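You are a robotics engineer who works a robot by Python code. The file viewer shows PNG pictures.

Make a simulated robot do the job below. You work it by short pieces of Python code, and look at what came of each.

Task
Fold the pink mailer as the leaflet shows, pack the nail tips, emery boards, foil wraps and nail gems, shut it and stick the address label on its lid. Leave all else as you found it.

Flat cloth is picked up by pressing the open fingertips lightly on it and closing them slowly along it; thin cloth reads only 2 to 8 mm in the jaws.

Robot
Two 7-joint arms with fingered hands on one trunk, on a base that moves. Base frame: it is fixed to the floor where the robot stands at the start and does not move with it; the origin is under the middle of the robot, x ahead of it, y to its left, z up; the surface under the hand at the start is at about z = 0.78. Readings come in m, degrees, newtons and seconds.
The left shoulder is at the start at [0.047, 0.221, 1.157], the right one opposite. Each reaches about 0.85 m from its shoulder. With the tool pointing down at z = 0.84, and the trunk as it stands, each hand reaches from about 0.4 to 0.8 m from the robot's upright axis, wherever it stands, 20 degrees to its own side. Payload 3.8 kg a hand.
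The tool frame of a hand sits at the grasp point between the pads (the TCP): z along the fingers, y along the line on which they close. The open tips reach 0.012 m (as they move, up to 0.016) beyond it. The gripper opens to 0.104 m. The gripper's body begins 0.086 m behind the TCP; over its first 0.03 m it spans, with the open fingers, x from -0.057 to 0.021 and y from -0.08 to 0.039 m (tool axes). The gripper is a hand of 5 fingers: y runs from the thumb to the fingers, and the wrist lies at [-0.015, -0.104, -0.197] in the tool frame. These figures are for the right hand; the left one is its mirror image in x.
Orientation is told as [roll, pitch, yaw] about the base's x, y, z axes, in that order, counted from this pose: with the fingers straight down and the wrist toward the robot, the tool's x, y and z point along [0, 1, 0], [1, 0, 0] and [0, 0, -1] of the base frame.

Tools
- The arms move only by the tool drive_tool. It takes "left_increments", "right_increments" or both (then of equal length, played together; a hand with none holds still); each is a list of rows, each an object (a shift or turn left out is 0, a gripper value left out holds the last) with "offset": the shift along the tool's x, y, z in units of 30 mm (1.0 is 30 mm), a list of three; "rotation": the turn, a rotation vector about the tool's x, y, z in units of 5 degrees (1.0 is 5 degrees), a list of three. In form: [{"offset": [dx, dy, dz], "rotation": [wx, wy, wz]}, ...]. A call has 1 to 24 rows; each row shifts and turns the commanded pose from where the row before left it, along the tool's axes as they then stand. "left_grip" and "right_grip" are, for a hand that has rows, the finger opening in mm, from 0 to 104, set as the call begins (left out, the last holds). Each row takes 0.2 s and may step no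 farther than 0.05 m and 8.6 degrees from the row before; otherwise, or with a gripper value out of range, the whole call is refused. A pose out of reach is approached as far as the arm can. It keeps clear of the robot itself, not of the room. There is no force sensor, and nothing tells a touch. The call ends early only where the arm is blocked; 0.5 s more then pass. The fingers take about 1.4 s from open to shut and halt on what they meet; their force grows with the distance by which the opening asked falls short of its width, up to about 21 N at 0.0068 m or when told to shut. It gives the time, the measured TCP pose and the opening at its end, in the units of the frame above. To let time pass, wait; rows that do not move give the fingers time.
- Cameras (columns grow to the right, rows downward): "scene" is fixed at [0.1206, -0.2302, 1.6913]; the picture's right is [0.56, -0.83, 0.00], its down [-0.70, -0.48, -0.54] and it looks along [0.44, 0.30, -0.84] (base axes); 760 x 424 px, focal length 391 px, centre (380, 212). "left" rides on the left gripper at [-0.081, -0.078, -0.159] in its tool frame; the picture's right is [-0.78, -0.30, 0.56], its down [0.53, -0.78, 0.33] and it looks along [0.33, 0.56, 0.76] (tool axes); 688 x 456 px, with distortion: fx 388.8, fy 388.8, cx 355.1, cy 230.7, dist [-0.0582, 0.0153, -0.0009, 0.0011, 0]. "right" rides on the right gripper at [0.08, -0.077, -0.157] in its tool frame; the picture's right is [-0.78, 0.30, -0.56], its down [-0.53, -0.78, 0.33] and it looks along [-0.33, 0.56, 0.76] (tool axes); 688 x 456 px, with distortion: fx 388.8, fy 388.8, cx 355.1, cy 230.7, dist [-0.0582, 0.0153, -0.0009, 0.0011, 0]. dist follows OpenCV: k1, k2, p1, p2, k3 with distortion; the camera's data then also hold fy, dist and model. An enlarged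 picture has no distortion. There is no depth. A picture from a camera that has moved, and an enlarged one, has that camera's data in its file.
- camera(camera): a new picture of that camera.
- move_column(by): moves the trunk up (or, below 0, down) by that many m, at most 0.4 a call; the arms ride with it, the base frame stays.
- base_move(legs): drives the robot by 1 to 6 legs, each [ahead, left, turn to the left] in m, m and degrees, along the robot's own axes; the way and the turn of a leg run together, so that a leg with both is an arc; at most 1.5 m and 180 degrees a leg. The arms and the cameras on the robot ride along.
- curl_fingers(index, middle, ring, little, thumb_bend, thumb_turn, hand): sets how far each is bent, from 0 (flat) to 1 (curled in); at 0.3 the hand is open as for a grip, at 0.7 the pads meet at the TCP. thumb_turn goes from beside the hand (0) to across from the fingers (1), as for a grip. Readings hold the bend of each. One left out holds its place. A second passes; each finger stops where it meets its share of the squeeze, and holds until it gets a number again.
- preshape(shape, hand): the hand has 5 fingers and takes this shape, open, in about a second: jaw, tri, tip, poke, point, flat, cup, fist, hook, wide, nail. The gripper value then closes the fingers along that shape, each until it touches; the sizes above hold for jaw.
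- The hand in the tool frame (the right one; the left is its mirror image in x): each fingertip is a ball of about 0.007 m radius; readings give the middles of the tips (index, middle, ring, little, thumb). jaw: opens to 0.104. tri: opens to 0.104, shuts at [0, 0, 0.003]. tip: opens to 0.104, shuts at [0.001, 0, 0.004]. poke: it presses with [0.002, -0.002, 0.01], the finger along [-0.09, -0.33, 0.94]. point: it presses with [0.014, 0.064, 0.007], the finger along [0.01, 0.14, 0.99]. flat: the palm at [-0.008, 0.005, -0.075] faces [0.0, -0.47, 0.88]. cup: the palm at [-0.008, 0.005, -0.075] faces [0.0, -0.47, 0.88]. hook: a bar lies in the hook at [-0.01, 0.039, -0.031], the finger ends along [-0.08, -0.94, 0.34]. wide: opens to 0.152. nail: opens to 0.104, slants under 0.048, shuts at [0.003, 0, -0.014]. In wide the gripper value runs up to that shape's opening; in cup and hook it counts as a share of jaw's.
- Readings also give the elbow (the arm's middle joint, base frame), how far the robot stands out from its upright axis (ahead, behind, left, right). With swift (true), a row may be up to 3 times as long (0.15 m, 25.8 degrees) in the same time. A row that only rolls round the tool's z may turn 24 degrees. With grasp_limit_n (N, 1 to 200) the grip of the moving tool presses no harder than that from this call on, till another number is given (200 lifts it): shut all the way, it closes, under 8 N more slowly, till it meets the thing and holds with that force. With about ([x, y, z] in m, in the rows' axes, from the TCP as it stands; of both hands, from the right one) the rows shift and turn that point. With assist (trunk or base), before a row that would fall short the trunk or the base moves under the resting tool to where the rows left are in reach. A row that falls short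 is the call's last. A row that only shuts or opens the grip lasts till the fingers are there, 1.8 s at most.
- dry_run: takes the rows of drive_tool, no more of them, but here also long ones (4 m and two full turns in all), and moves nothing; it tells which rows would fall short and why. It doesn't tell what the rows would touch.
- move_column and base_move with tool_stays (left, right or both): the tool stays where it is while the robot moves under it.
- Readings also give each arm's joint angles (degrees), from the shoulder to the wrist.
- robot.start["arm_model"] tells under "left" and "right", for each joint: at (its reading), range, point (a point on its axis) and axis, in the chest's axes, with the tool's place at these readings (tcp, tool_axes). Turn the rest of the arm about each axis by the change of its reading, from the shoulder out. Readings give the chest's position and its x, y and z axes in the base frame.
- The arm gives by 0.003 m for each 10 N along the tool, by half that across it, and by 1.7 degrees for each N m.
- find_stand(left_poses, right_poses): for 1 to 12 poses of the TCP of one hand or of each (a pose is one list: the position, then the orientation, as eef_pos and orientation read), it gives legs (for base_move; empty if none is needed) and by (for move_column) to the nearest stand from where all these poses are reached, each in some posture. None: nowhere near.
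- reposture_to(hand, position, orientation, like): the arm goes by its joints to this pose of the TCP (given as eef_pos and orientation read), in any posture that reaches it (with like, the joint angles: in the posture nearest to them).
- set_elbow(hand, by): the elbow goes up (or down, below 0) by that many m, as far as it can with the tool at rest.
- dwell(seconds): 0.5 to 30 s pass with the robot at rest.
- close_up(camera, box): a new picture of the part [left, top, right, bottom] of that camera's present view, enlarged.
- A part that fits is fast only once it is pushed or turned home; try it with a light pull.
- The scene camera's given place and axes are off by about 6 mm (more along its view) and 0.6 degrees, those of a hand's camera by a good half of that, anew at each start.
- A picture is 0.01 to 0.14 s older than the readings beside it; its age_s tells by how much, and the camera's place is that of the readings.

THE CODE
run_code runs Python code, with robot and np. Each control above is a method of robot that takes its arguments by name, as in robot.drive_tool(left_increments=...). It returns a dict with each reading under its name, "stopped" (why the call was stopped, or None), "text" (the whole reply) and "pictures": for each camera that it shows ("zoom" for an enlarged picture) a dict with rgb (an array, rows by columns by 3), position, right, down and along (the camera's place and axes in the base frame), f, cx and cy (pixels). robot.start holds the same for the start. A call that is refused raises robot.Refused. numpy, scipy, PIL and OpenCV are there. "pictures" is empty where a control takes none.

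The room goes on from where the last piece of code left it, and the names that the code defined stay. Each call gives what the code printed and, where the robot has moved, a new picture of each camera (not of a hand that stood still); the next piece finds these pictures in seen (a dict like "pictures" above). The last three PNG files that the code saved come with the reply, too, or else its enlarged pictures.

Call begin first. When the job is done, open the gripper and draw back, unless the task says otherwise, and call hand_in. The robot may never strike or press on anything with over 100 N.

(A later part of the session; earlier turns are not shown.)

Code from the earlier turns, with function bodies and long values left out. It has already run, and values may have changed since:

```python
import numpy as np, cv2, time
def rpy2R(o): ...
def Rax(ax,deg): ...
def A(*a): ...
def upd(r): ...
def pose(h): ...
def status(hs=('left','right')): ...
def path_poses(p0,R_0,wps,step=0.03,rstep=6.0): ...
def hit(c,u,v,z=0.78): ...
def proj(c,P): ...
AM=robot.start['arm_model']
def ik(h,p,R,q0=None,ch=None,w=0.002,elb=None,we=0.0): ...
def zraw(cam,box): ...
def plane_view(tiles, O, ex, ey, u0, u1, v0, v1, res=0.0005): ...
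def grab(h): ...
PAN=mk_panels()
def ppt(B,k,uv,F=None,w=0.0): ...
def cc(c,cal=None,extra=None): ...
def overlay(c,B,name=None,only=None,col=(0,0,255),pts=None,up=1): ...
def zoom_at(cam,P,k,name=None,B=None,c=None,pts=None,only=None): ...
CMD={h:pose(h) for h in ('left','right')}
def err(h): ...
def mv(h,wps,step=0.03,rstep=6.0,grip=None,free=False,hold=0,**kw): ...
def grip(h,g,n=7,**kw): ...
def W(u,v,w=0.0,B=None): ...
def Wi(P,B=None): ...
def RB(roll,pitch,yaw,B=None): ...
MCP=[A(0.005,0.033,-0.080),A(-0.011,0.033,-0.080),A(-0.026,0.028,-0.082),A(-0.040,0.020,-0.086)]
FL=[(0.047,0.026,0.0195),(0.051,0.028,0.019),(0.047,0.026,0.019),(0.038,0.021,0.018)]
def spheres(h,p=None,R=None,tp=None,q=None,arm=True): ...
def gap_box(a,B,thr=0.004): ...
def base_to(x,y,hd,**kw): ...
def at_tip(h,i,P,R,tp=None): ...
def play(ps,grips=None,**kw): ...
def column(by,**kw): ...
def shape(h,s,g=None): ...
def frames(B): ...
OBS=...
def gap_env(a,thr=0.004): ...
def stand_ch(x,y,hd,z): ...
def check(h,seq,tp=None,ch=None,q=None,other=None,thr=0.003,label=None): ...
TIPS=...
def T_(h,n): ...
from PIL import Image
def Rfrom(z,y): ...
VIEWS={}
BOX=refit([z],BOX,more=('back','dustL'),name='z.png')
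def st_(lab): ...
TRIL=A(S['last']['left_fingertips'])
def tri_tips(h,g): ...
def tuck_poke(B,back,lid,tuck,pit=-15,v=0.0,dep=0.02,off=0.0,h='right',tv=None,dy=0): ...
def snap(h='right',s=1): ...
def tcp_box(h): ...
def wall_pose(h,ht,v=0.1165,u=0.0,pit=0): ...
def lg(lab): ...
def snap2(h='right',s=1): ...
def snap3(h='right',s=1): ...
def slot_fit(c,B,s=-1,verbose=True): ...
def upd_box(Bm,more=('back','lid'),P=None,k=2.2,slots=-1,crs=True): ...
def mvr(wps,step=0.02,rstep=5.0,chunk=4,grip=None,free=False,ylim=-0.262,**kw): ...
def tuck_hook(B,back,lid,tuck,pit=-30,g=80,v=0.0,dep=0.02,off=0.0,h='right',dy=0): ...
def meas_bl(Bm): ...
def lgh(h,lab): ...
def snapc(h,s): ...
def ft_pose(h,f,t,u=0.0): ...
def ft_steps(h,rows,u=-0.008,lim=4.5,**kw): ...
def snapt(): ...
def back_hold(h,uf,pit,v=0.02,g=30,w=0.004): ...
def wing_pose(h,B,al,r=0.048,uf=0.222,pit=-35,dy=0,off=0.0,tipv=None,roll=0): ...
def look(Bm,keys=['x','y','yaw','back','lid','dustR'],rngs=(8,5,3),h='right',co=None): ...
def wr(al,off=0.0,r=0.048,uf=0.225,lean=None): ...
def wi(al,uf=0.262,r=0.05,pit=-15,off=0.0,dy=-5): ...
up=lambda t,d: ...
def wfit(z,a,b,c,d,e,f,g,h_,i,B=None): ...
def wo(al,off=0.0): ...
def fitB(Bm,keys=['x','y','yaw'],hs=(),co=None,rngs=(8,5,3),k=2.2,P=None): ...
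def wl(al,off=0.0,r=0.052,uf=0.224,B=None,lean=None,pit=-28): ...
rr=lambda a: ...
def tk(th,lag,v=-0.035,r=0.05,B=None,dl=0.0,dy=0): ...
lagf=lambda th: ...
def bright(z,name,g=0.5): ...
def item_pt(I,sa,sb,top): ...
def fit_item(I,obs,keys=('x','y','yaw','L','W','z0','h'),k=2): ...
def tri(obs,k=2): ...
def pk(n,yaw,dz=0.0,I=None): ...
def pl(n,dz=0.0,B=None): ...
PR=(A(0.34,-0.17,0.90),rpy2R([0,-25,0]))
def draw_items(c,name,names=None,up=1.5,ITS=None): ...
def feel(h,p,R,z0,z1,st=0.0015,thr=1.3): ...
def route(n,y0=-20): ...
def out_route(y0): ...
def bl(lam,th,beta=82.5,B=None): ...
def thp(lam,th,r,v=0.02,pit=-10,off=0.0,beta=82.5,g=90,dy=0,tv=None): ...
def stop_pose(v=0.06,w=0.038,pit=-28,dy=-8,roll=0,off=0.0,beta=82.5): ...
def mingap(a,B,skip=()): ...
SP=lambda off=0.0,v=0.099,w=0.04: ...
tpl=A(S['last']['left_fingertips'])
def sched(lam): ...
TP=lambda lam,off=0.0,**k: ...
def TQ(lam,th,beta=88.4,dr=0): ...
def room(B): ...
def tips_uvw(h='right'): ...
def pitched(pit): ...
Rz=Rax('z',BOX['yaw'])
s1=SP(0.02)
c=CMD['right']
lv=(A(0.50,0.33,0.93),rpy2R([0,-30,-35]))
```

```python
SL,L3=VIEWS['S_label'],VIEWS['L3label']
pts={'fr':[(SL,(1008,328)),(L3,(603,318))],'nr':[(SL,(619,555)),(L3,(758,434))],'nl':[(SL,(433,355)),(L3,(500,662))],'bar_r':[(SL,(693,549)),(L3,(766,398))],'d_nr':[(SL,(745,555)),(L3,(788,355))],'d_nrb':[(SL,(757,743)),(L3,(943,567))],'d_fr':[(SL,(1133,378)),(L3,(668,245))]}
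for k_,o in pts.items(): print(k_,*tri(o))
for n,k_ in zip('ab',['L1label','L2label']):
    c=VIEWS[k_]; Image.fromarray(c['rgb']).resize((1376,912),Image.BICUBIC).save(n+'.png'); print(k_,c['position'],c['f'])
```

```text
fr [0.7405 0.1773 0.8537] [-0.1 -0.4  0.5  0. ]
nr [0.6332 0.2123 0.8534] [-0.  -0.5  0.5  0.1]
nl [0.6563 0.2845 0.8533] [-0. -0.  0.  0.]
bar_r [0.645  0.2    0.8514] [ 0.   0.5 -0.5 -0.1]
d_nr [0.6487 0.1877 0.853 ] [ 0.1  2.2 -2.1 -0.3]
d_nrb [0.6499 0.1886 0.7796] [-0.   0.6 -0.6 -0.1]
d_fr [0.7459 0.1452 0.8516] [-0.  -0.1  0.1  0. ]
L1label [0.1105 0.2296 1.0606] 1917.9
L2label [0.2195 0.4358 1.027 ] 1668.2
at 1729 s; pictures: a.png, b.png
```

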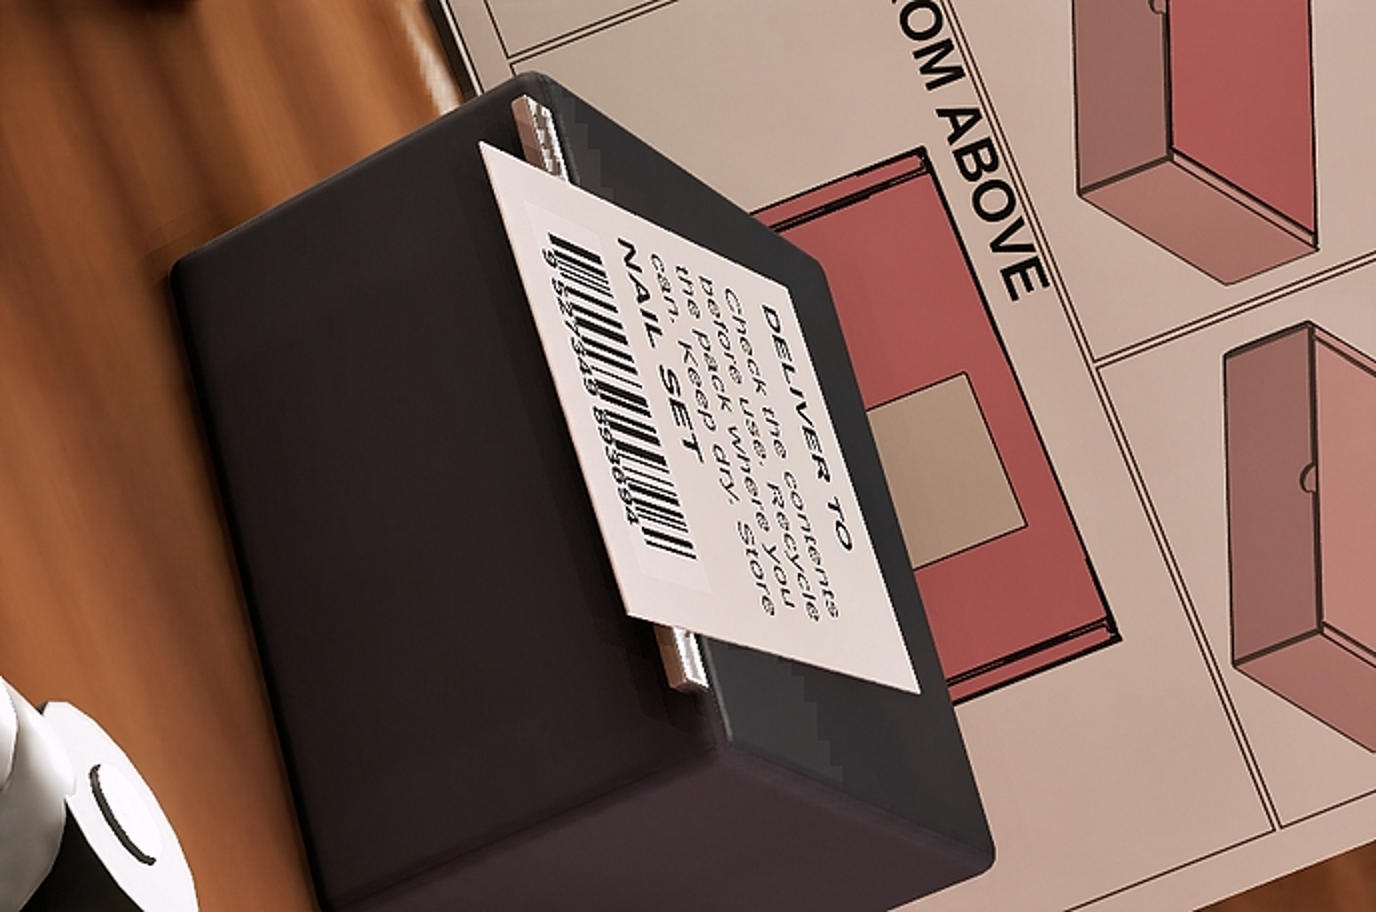

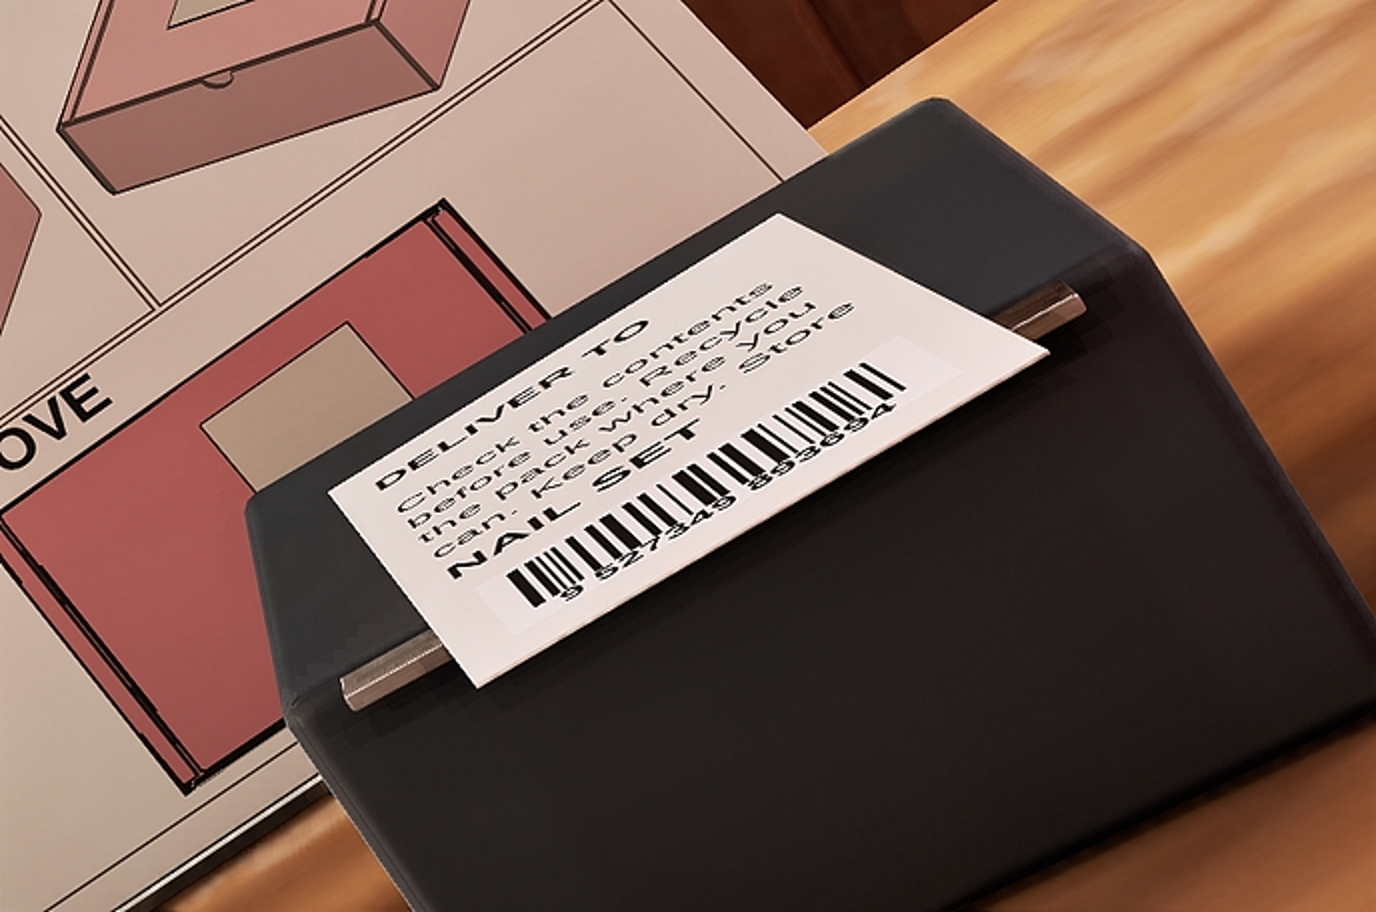

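```python
import inspect
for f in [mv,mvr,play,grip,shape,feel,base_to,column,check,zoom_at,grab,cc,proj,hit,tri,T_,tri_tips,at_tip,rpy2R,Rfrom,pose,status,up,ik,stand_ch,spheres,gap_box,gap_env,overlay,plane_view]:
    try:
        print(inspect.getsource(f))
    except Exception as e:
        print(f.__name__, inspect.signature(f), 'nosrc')
status()
```

```text
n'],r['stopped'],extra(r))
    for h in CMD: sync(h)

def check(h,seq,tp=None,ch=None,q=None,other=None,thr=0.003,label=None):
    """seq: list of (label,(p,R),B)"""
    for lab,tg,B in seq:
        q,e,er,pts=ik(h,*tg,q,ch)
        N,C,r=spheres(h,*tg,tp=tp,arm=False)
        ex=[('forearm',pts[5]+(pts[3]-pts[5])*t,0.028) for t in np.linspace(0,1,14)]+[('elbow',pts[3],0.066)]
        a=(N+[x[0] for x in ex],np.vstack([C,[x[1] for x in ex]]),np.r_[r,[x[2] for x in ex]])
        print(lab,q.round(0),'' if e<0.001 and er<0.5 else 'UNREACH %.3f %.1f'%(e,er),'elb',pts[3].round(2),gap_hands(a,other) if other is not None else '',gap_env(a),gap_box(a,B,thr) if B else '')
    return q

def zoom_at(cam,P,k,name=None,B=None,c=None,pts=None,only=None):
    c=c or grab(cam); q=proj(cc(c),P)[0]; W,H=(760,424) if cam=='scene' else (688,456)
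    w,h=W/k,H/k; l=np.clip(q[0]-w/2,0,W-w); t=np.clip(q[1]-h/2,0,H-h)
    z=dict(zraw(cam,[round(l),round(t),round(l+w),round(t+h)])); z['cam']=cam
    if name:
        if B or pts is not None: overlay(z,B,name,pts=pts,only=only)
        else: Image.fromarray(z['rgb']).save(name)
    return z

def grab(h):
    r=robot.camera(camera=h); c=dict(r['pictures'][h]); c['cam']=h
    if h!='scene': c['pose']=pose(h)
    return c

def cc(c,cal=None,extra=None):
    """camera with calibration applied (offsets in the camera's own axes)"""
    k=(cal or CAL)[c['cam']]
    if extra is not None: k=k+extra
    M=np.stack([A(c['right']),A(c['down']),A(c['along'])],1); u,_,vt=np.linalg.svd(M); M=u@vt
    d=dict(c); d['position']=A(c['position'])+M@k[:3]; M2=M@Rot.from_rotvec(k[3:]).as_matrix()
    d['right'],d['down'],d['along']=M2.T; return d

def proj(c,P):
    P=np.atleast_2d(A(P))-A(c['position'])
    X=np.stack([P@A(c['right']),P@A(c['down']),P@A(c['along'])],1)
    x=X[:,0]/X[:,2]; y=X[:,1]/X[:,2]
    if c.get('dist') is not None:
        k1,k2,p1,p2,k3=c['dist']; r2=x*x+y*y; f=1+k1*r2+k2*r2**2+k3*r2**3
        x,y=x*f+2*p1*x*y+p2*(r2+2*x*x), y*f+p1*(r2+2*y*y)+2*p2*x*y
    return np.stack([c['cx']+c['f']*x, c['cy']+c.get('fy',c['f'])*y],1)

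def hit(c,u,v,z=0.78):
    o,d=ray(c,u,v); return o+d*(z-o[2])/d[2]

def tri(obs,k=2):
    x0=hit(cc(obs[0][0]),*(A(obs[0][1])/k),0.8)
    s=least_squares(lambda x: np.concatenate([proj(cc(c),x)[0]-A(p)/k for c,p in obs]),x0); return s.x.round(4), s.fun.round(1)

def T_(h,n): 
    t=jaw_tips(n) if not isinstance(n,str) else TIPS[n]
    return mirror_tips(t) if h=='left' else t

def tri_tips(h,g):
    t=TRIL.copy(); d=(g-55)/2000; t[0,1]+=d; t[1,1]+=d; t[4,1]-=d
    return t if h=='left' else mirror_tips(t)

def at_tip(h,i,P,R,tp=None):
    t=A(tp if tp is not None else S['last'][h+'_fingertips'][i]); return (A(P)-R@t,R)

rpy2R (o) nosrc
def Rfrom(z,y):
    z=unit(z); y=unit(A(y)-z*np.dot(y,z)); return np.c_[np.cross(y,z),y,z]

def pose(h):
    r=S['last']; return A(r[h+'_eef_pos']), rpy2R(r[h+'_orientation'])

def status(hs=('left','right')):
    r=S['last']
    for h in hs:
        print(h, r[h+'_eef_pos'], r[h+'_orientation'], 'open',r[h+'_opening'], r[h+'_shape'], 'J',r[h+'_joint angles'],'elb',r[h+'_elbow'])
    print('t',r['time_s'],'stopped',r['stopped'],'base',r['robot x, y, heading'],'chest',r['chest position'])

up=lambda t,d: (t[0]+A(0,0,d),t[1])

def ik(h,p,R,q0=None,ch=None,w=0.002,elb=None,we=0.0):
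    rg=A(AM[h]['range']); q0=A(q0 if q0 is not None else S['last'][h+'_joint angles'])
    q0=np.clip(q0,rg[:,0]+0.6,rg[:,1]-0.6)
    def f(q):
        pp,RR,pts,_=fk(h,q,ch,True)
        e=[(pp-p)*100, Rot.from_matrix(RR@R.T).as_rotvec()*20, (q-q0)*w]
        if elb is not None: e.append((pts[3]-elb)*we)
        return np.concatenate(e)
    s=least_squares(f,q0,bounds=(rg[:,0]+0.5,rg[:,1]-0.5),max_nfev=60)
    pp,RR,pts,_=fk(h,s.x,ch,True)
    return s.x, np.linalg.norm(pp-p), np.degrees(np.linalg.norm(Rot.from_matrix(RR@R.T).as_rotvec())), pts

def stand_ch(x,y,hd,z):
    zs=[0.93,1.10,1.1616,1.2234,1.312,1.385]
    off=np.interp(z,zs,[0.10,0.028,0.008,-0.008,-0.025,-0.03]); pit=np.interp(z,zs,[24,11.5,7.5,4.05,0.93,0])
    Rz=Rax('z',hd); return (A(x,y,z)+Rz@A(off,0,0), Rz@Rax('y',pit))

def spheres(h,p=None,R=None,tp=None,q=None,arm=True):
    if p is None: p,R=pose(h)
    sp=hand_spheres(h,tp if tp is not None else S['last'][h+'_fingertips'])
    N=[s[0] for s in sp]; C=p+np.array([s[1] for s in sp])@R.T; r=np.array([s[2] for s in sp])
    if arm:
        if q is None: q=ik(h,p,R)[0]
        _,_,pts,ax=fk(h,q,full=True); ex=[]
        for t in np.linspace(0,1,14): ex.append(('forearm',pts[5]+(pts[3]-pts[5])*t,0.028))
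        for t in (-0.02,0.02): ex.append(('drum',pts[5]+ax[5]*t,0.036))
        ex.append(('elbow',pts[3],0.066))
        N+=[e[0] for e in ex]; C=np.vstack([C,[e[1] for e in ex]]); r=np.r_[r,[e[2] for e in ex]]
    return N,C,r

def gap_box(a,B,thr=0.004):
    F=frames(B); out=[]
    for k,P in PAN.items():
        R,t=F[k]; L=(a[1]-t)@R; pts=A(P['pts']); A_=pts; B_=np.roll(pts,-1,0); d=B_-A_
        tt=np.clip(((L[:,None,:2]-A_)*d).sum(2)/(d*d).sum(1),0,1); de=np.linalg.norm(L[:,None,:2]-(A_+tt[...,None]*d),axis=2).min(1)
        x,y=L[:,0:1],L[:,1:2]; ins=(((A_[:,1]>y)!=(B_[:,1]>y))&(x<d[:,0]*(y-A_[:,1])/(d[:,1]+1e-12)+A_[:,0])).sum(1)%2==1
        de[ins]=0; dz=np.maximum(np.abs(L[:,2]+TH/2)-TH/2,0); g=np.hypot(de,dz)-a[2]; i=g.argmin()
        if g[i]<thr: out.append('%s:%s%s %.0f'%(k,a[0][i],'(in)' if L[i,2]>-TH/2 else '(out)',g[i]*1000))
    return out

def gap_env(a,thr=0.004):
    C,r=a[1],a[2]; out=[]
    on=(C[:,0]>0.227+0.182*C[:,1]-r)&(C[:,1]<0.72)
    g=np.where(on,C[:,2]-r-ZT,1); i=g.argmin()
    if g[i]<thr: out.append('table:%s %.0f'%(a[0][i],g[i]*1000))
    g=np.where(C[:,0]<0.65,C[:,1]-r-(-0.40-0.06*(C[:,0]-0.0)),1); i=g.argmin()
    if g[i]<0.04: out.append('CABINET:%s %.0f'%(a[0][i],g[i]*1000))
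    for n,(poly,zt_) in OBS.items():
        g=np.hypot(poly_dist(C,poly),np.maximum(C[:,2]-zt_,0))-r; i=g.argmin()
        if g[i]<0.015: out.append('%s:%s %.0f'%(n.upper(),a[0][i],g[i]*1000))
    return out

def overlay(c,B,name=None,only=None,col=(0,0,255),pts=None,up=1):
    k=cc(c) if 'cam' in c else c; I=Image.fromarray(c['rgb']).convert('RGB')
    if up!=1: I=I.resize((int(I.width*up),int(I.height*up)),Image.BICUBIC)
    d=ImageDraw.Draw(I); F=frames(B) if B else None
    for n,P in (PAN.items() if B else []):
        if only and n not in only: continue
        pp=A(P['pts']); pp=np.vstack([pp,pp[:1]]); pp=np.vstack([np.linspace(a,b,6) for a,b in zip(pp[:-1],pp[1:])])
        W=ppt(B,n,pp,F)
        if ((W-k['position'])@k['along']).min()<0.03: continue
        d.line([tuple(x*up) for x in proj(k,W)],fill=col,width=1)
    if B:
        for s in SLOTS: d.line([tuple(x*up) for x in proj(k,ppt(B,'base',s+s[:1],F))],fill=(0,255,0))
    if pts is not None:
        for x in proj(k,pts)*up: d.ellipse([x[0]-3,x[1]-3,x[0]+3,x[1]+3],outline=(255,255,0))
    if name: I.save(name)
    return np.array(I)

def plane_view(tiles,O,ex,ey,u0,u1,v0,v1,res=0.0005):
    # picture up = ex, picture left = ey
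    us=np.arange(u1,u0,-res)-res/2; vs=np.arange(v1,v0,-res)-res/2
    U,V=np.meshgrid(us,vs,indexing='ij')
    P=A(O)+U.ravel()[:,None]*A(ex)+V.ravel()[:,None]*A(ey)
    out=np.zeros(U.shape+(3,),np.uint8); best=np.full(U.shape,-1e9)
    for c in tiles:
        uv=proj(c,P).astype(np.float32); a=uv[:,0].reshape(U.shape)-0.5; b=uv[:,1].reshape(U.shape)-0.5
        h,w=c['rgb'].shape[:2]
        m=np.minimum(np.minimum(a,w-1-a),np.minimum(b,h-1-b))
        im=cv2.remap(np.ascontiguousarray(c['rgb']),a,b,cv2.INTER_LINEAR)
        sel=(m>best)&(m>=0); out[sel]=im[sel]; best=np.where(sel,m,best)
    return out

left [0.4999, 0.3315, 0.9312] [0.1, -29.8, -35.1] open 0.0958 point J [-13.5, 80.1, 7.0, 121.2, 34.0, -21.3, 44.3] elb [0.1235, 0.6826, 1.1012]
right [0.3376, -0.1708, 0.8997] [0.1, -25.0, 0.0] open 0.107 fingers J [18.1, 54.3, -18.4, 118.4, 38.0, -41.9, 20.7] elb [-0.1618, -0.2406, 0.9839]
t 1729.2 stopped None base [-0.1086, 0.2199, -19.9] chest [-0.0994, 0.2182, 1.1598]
at 1729 s; pictures: none, as the robot has not moved
```

```python
print(list(TIPS.keys()))
c=grab('scene'); Image.fromarray(c['rgb']).resize((1520,848),Image.BICUBIC).save('a.png')
z=zoom_at('scene',A(0.69,0.225,0.85),6,'b.png'); Image.fromarray(z['rgb']).resize((1520,848),Image.BICUBIC).save('b.png')
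c=grab('left'); Image.fromarray(c['rgb']).resize((1376,912),Image.BICUBIC).save('c.png')
```

```text
['flat', 'jaw104', 'jaw4', 'point', 'poke']
at 1729 s; pictures: a.png, b.png, c.png
```

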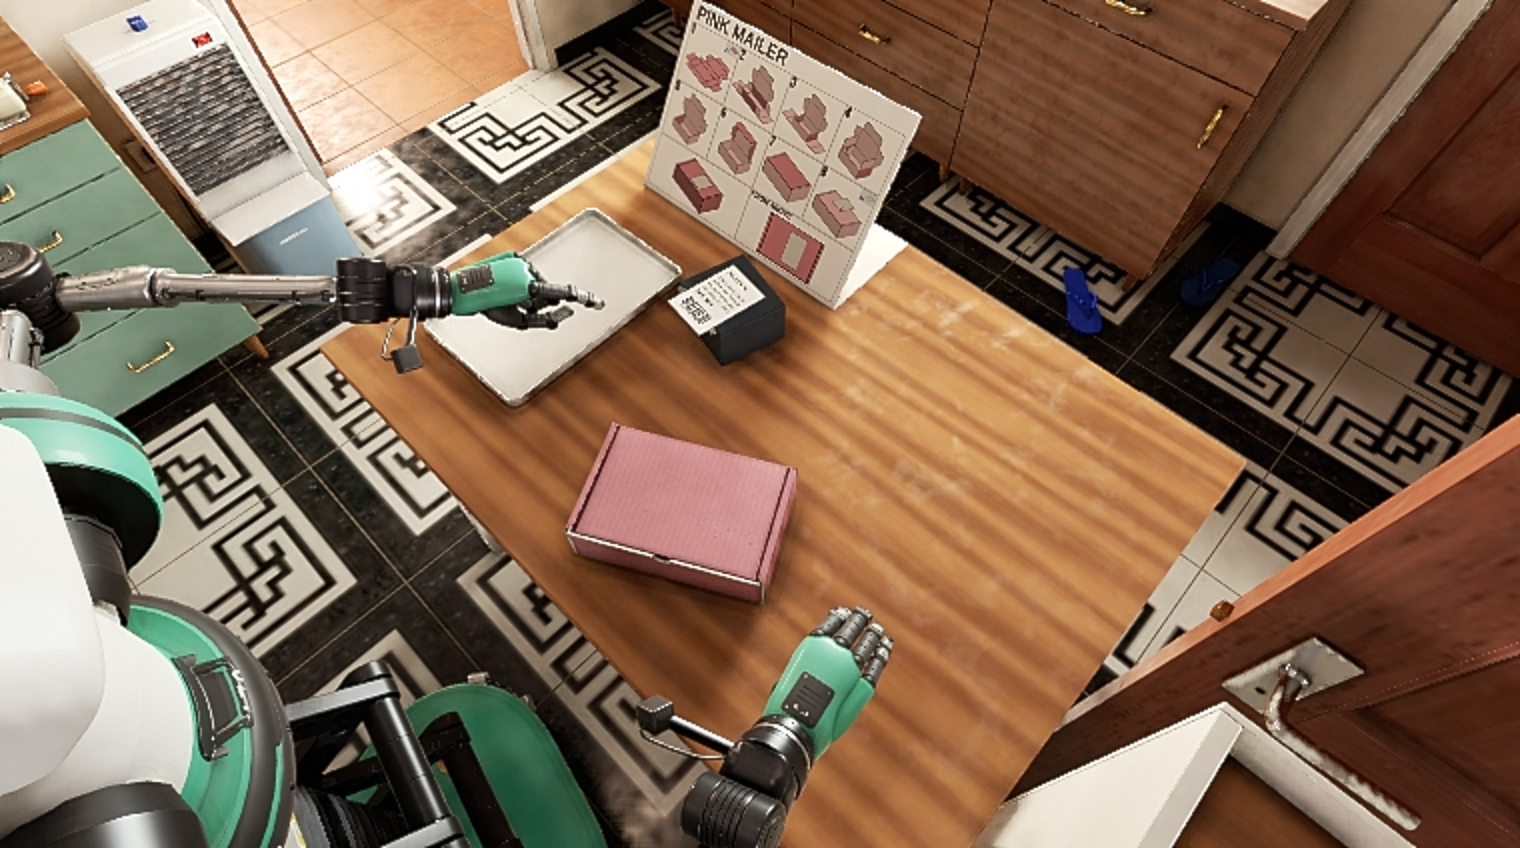

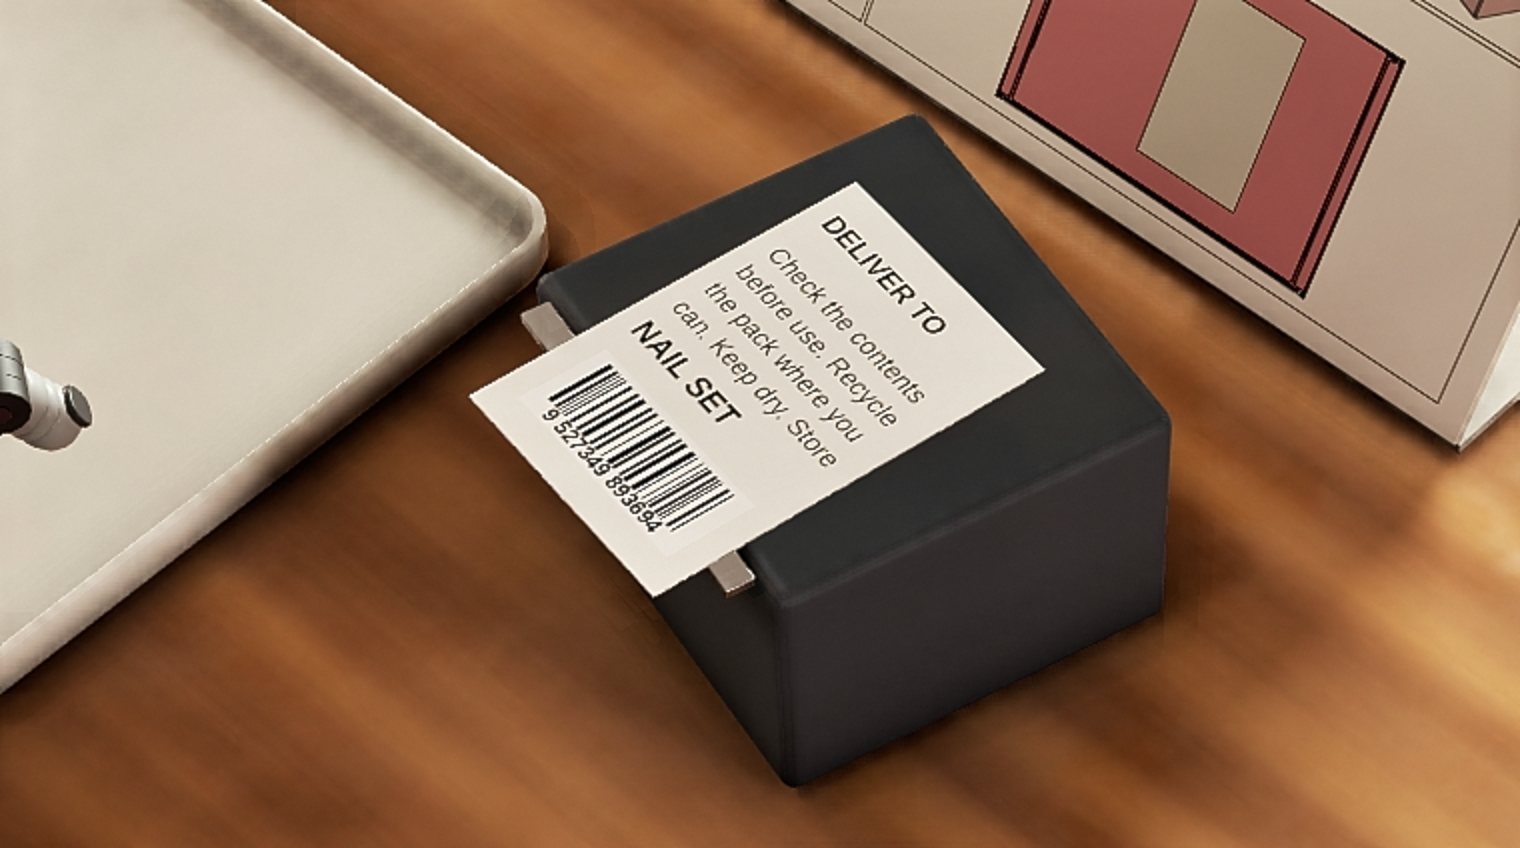

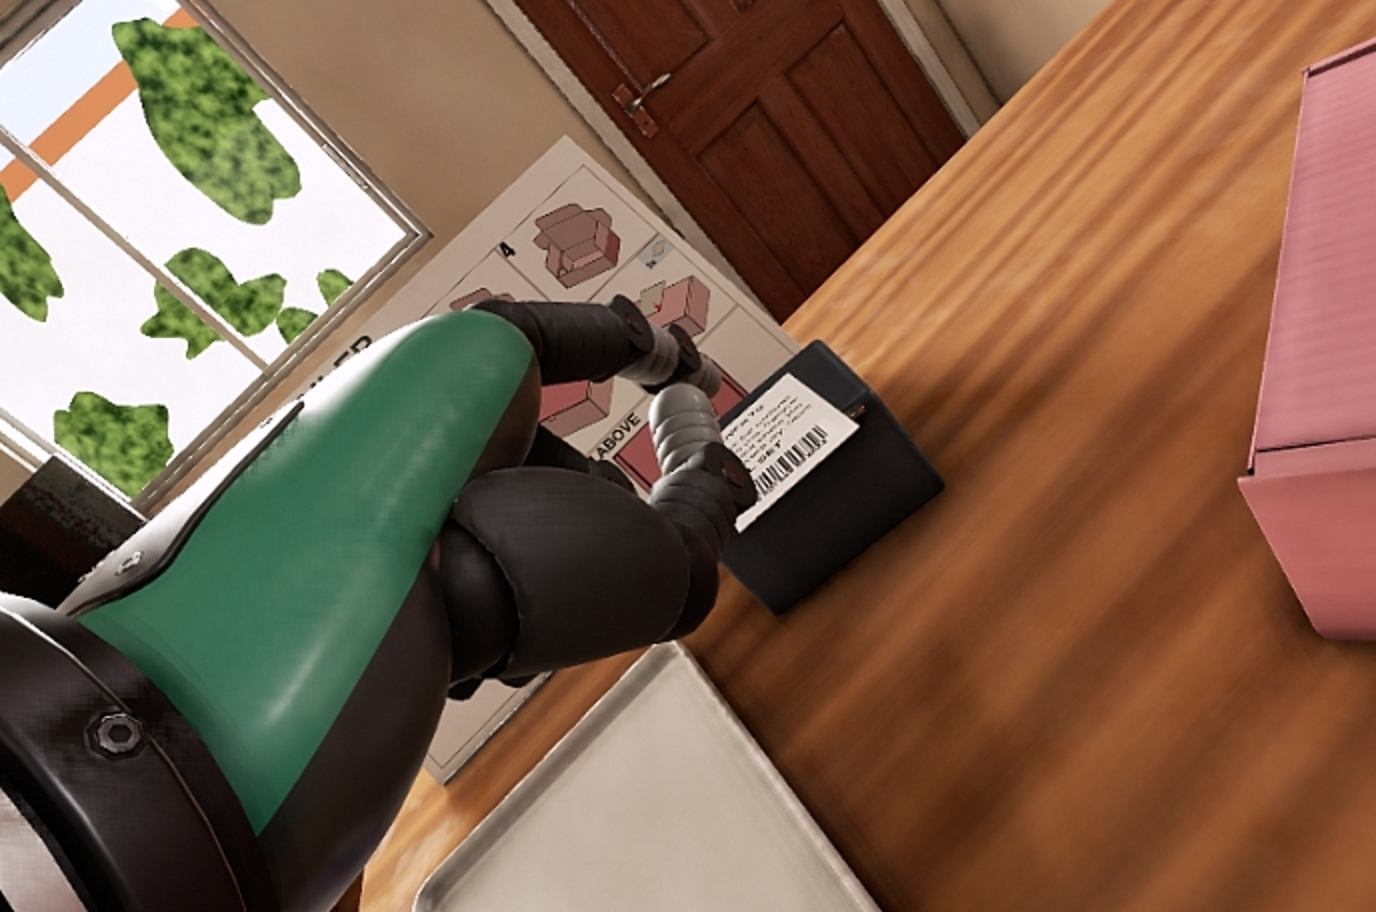

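```python
z=zraw('scene',[360,65,460,150]); Image.fromarray(z['rgb']).resize((z['rgb'].shape[1]*2,z['rgb'].shape[0]*2),Image.BICUBIC).save('a.png')
z=zraw('left',[280,105,395,182]); Image.fromarray(z['rgb']).resize((z['rgb'].shape[1]*2,z['rgb'].shape[0]*2),Image.BICUBIC).save('b.png')
z=zraw('left',[345,165,485,315]); Image.fromarray(z['rgb']).resize((z['rgb'].shape[1]*2,z['rgb'].shape[0]*2),Image.BICUBIC).save('c.png')
print(OBS, TRIL, MCP, FL)
print({k:v for k,v in TIPS.items()})
print(AM['left']['range'], AM['right']['range'])
```

```text
{'tray': ([(0.415, 0.37), (0.75, 0.325), (0.78, 0.55), (0.445, 0.595)], 0.812), 'disp': ([(0.645, 0.185), (0.75, 0.14), (0.795, 0.25), (0.69, 0.295), (0.65, 0.28)], 0.858), 'leaflet': ([(0.825, 0.1), (1.0, 0.08), (1.05, 0.5), (0.875, 0.53)], 1.1)} [[-0.0081  0.0342  0.0036]
 [ 0.0094  0.0353  0.0049]
 [ 0.0244 -0.0066 -0.0546]
 [ 0.0364 -0.0073 -0.0622]
 [-0.0003 -0.0354  0.0034]] [array([ 0.005,  0.033, -0.08 ]), array([-0.011,  0.033, -0.08 ]), array([-0.026,  0.028, -0.082]), array([-0.04 ,  0.02 , -0.086])] [(0.047, 0.026, 0.0195), (0.051, 0.028, 0.019), (0.047, 0.026, 0.019), (0.038, 0.021, 0.018)]
{'flat': array([[ 0.0122,  0.0967, -0.024 ],
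       [-0.0114,  0.1061, -0.0188],
       [-0.0332,  0.0981, -0.0242],
       [-0.0546,  0.0764, -0.0369],
       [ 0.0397,  0.056 , -0.0472]]), 'jaw104': array([[ 0.0059,  0.0585,  0.0028],
       [-0.011 ,  0.0584,  0.0037],
       [-0.0285,  0.0593, -0.0002],
       [-0.0429,  0.0574, -0.0192],
       [-0.0002, -0.0584,  0.0023]]), 'jaw4': array([[ 0.0059,  0.0093,  0.0045],
       [-0.0104,  0.0094,  0.0038],
       [-0.0283,  0.0109,  0.0002],
       [-0.0417,  0.0117, -0.0116],
       [ 0.0001, -0.0085,  0.0035]]), 'point': array([[ 0.0145,  0.0647, -0.0014],
       [-0.0096, -0.0083, -0.053 ],
       [-0.0243, -0.0102, -0.057 ],
       [-0.0383, -0.0108, -0.0611],
       [ 0.0177,  0.0337, -0.0276]]), 'poke': array([[ 0.0022, -0.0003,  0.0036],
       [-0.0092, -0.0031, -0.0418],
       [-0.0246, -0.0073, -0.0512],
       [-0.0376, -0.0082, -0.0577],
       [ 0.0114,  0.0012, -0.0386]])}
[[-66.0, 170.0], [-23.0, 147.0], [-147.0, 147.0], [2.0, 144.0], [-164.0, 164.0], [-115.0, 115.0], [-172.0, 172.0]] [[-66.0, 170.0], [-23.0, 147.0], [-147.0, 147.0], [2.0, 144.0], [-164.0, 164.0], [-115.0, 115.0], [-172.0, 172.0]]
at 1729 s; pictures: a.png, b.png, c.png
```

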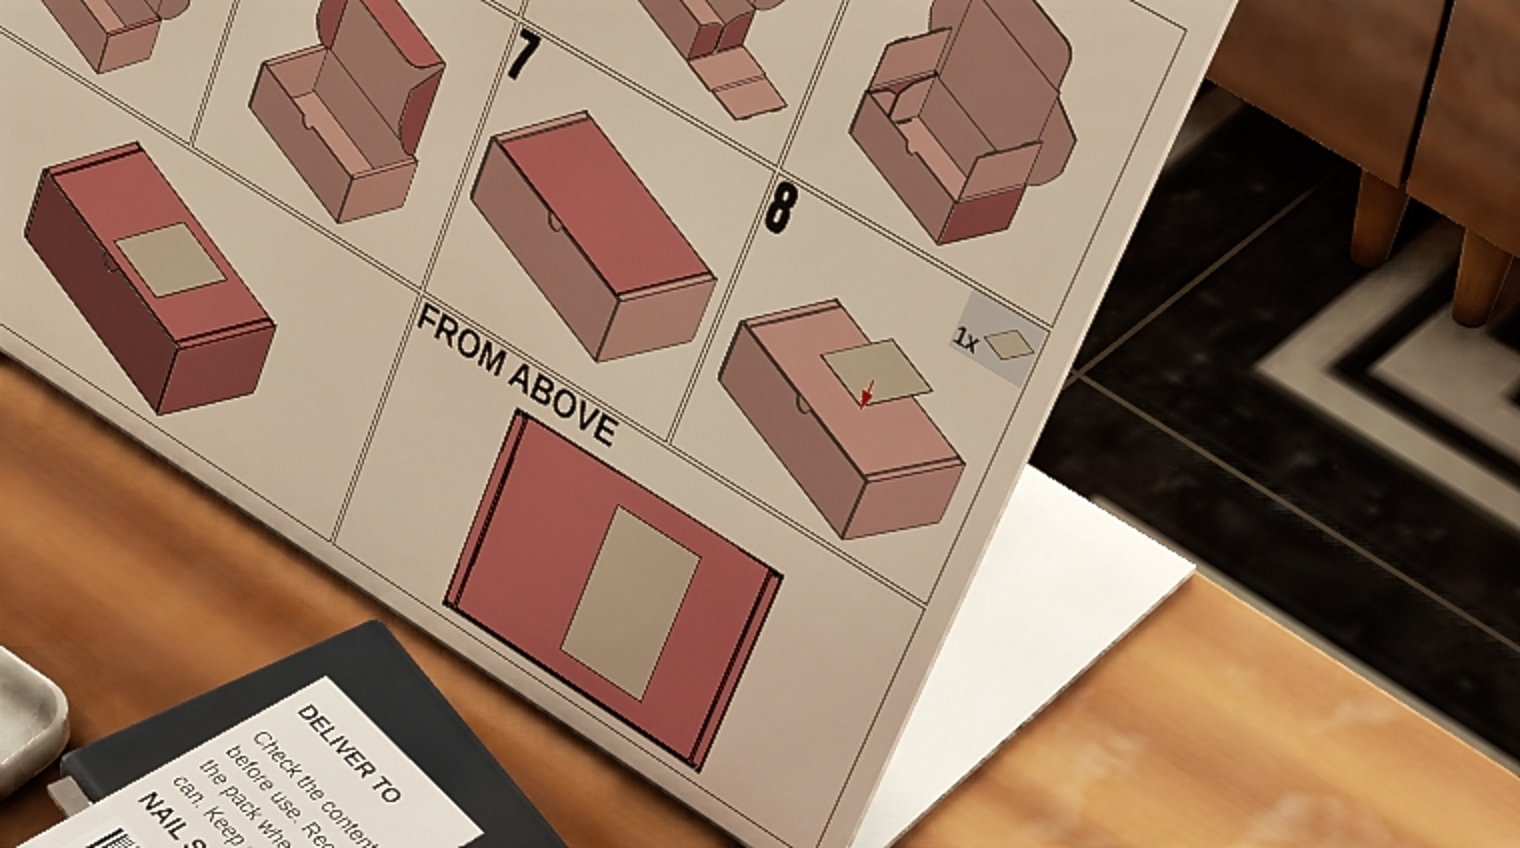

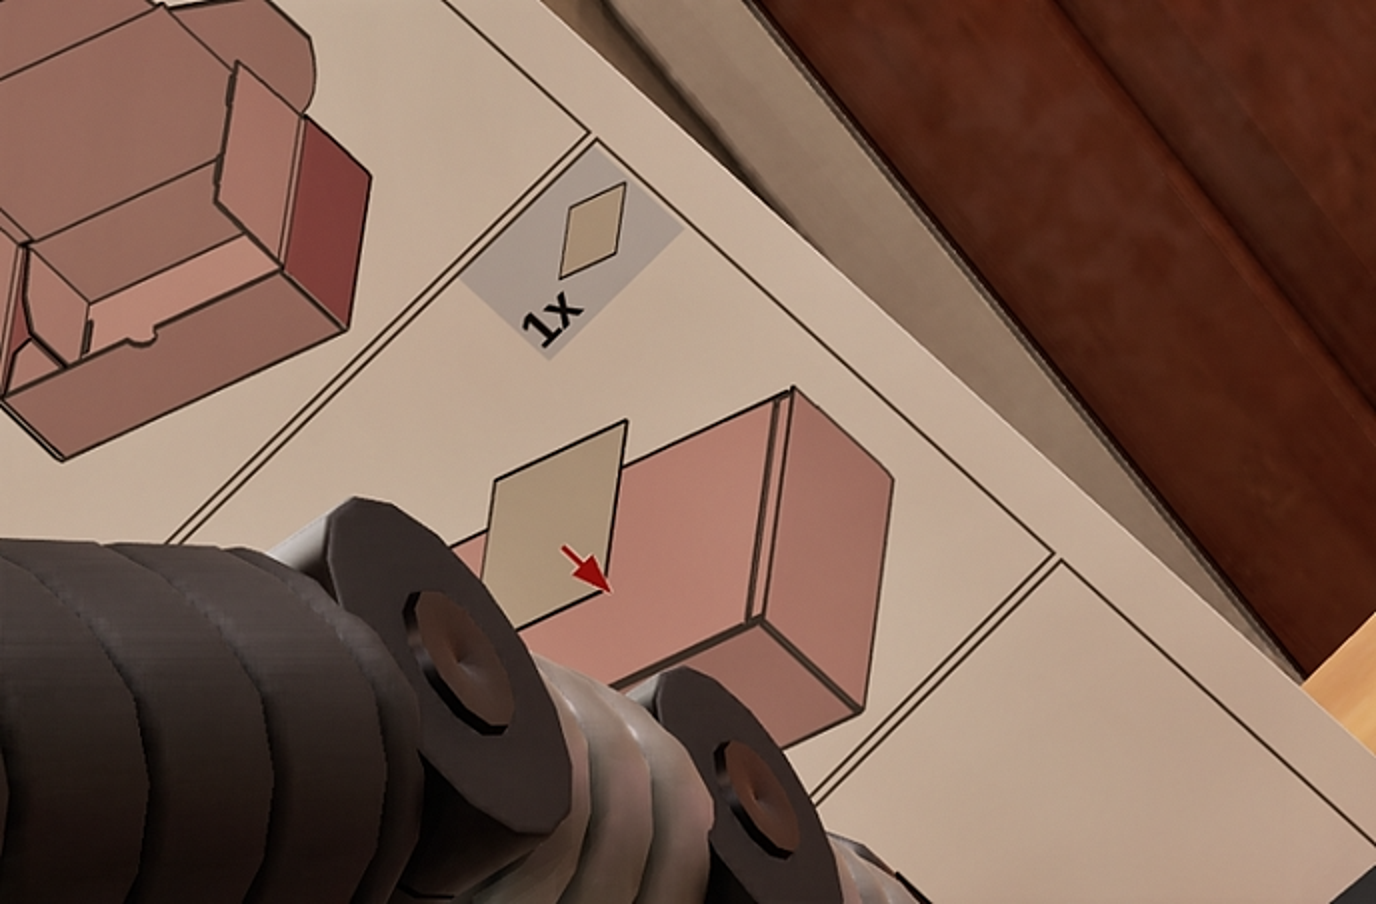

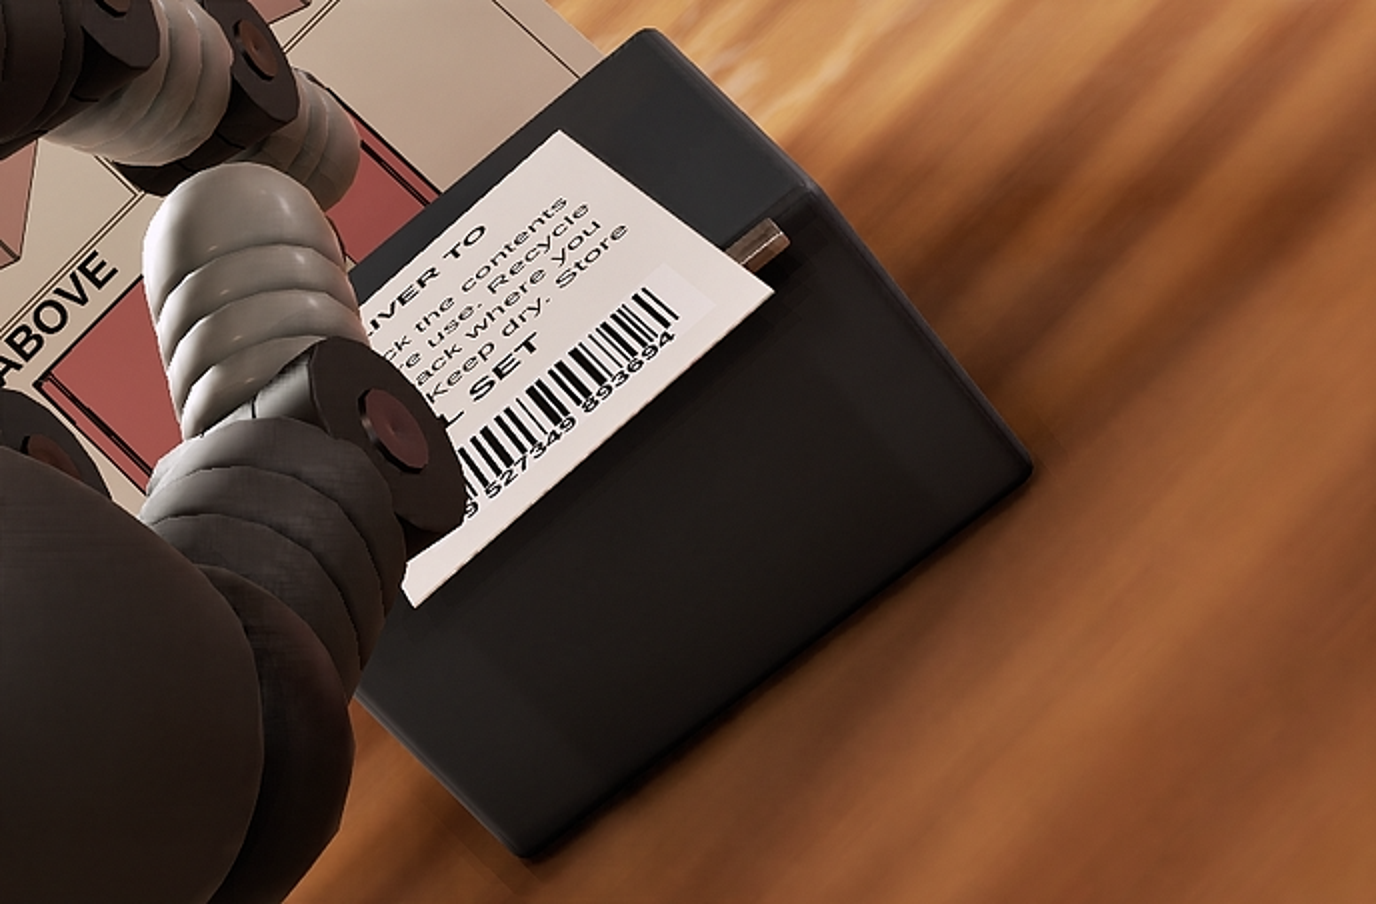

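```python
z=zraw('scene',[365,98,425,146]); im=z['rgb']; print(im.shape)
Image.fromarray(im).resize((im.shape[1]*2,im.shape[0]*2),Image.BICUBIC).save('a.png')
LEAF=z
```

```text
(424, 760, 3)
at 1729 s; pictures: a.png
```

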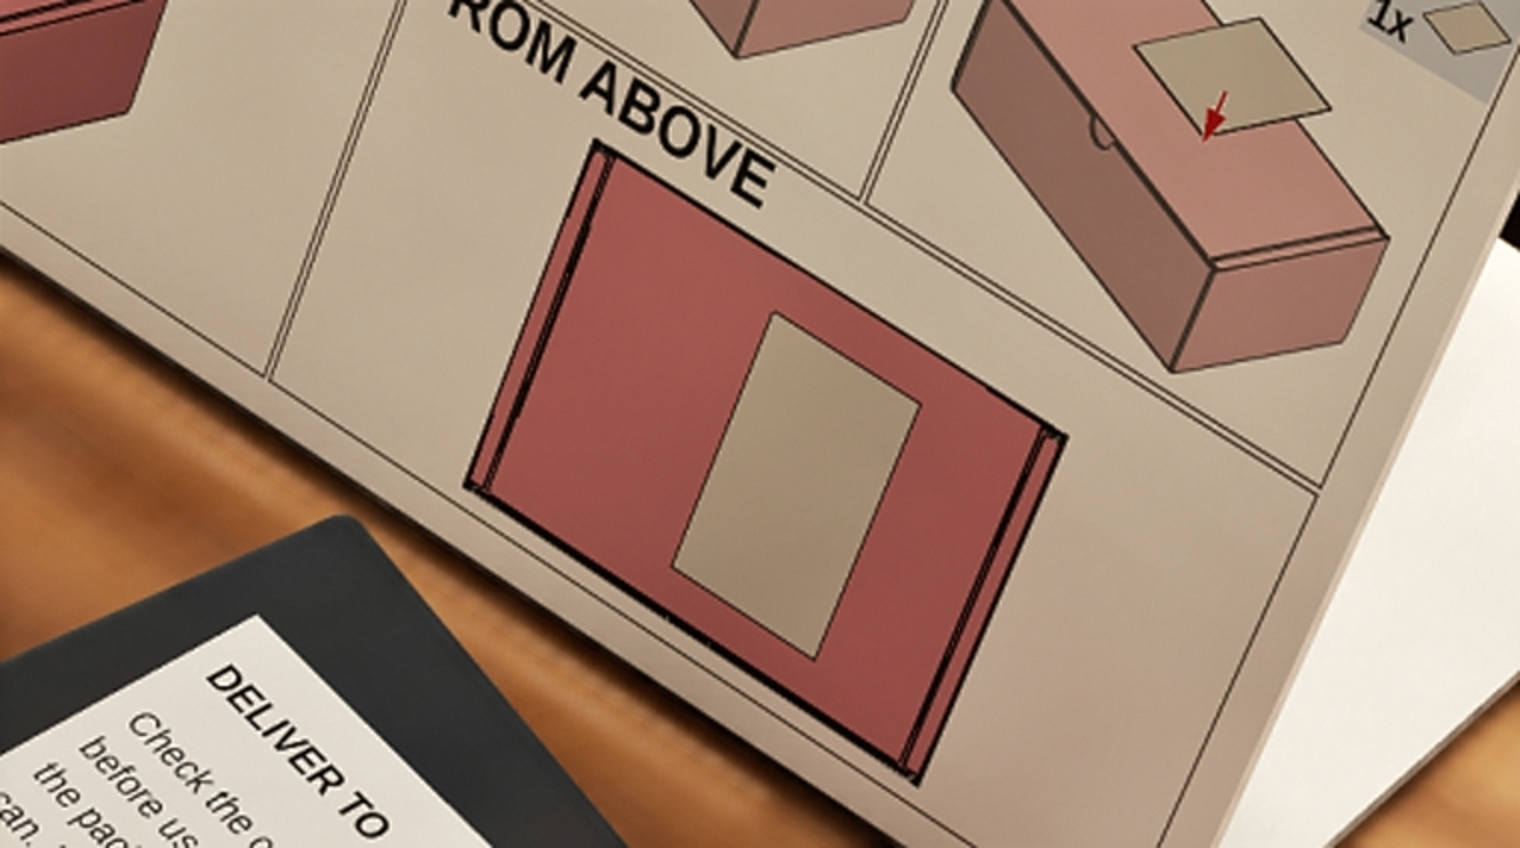

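```python
for k in ['base','lid','front','back']:
    print(k, np.array(PAN[k]['pts']).min(0), np.array(PAN[k]['pts']).max(0))
Bc=bl(181.5,88,89); F=frames(Bc)
allp=np.vstack([ppt(Bc,n,A(P['pts']),F) for n,P in PAN.items()])
U=np.array([Wi(p) for p in allp]); print(U.min(0),U.max(0))
src=np.float32([[595,140],[1068,437],[918,785],[465,487]])
hv,hu=0.117,0.077
dst=np.float32([[hu,hv],[hu,-hv],[-hu,-hv],[-hu,hv]])
H=cv2.getPerspectiveTransform(src,dst)
L=cv2.perspectiveTransform(np.float32([[[774,312],[921,404],[815,661],[671,566]]]),H)[0]; print(L.round(4),L.mean(0))
dst2=np.float32([[200,150],[200+936,150],[200+936,150+616],[200,150+616]])
im2=np.array(Image.fromarray(LEAF['rgb']).resize((1520,848),Image.BICUBIC))
Image.fromarray(cv2.warpPerspective(im2,cv2.getPerspectiveTransform(src,dst2),(1336,900))).save('a.png')
```

```text
base [-0.076 -0.12 ] [0.076 0.12 ]
lid [ 0.148 -0.109] [0.296 0.109]
front [-0.148 -0.117] [-0.076  0.117]
back [ 0.076 -0.117] [0.148 0.117]
[-0.0772 -0.1203 -0.0016] [0.0775 0.1203 0.0721]
[[ 0.0565  0.0172]
 [ 0.0568 -0.0554]
 [-0.0569 -0.0557]
 [-0.0566  0.018 ]] [-0.    -0.019]
at 1729 s; pictures: a.png
```

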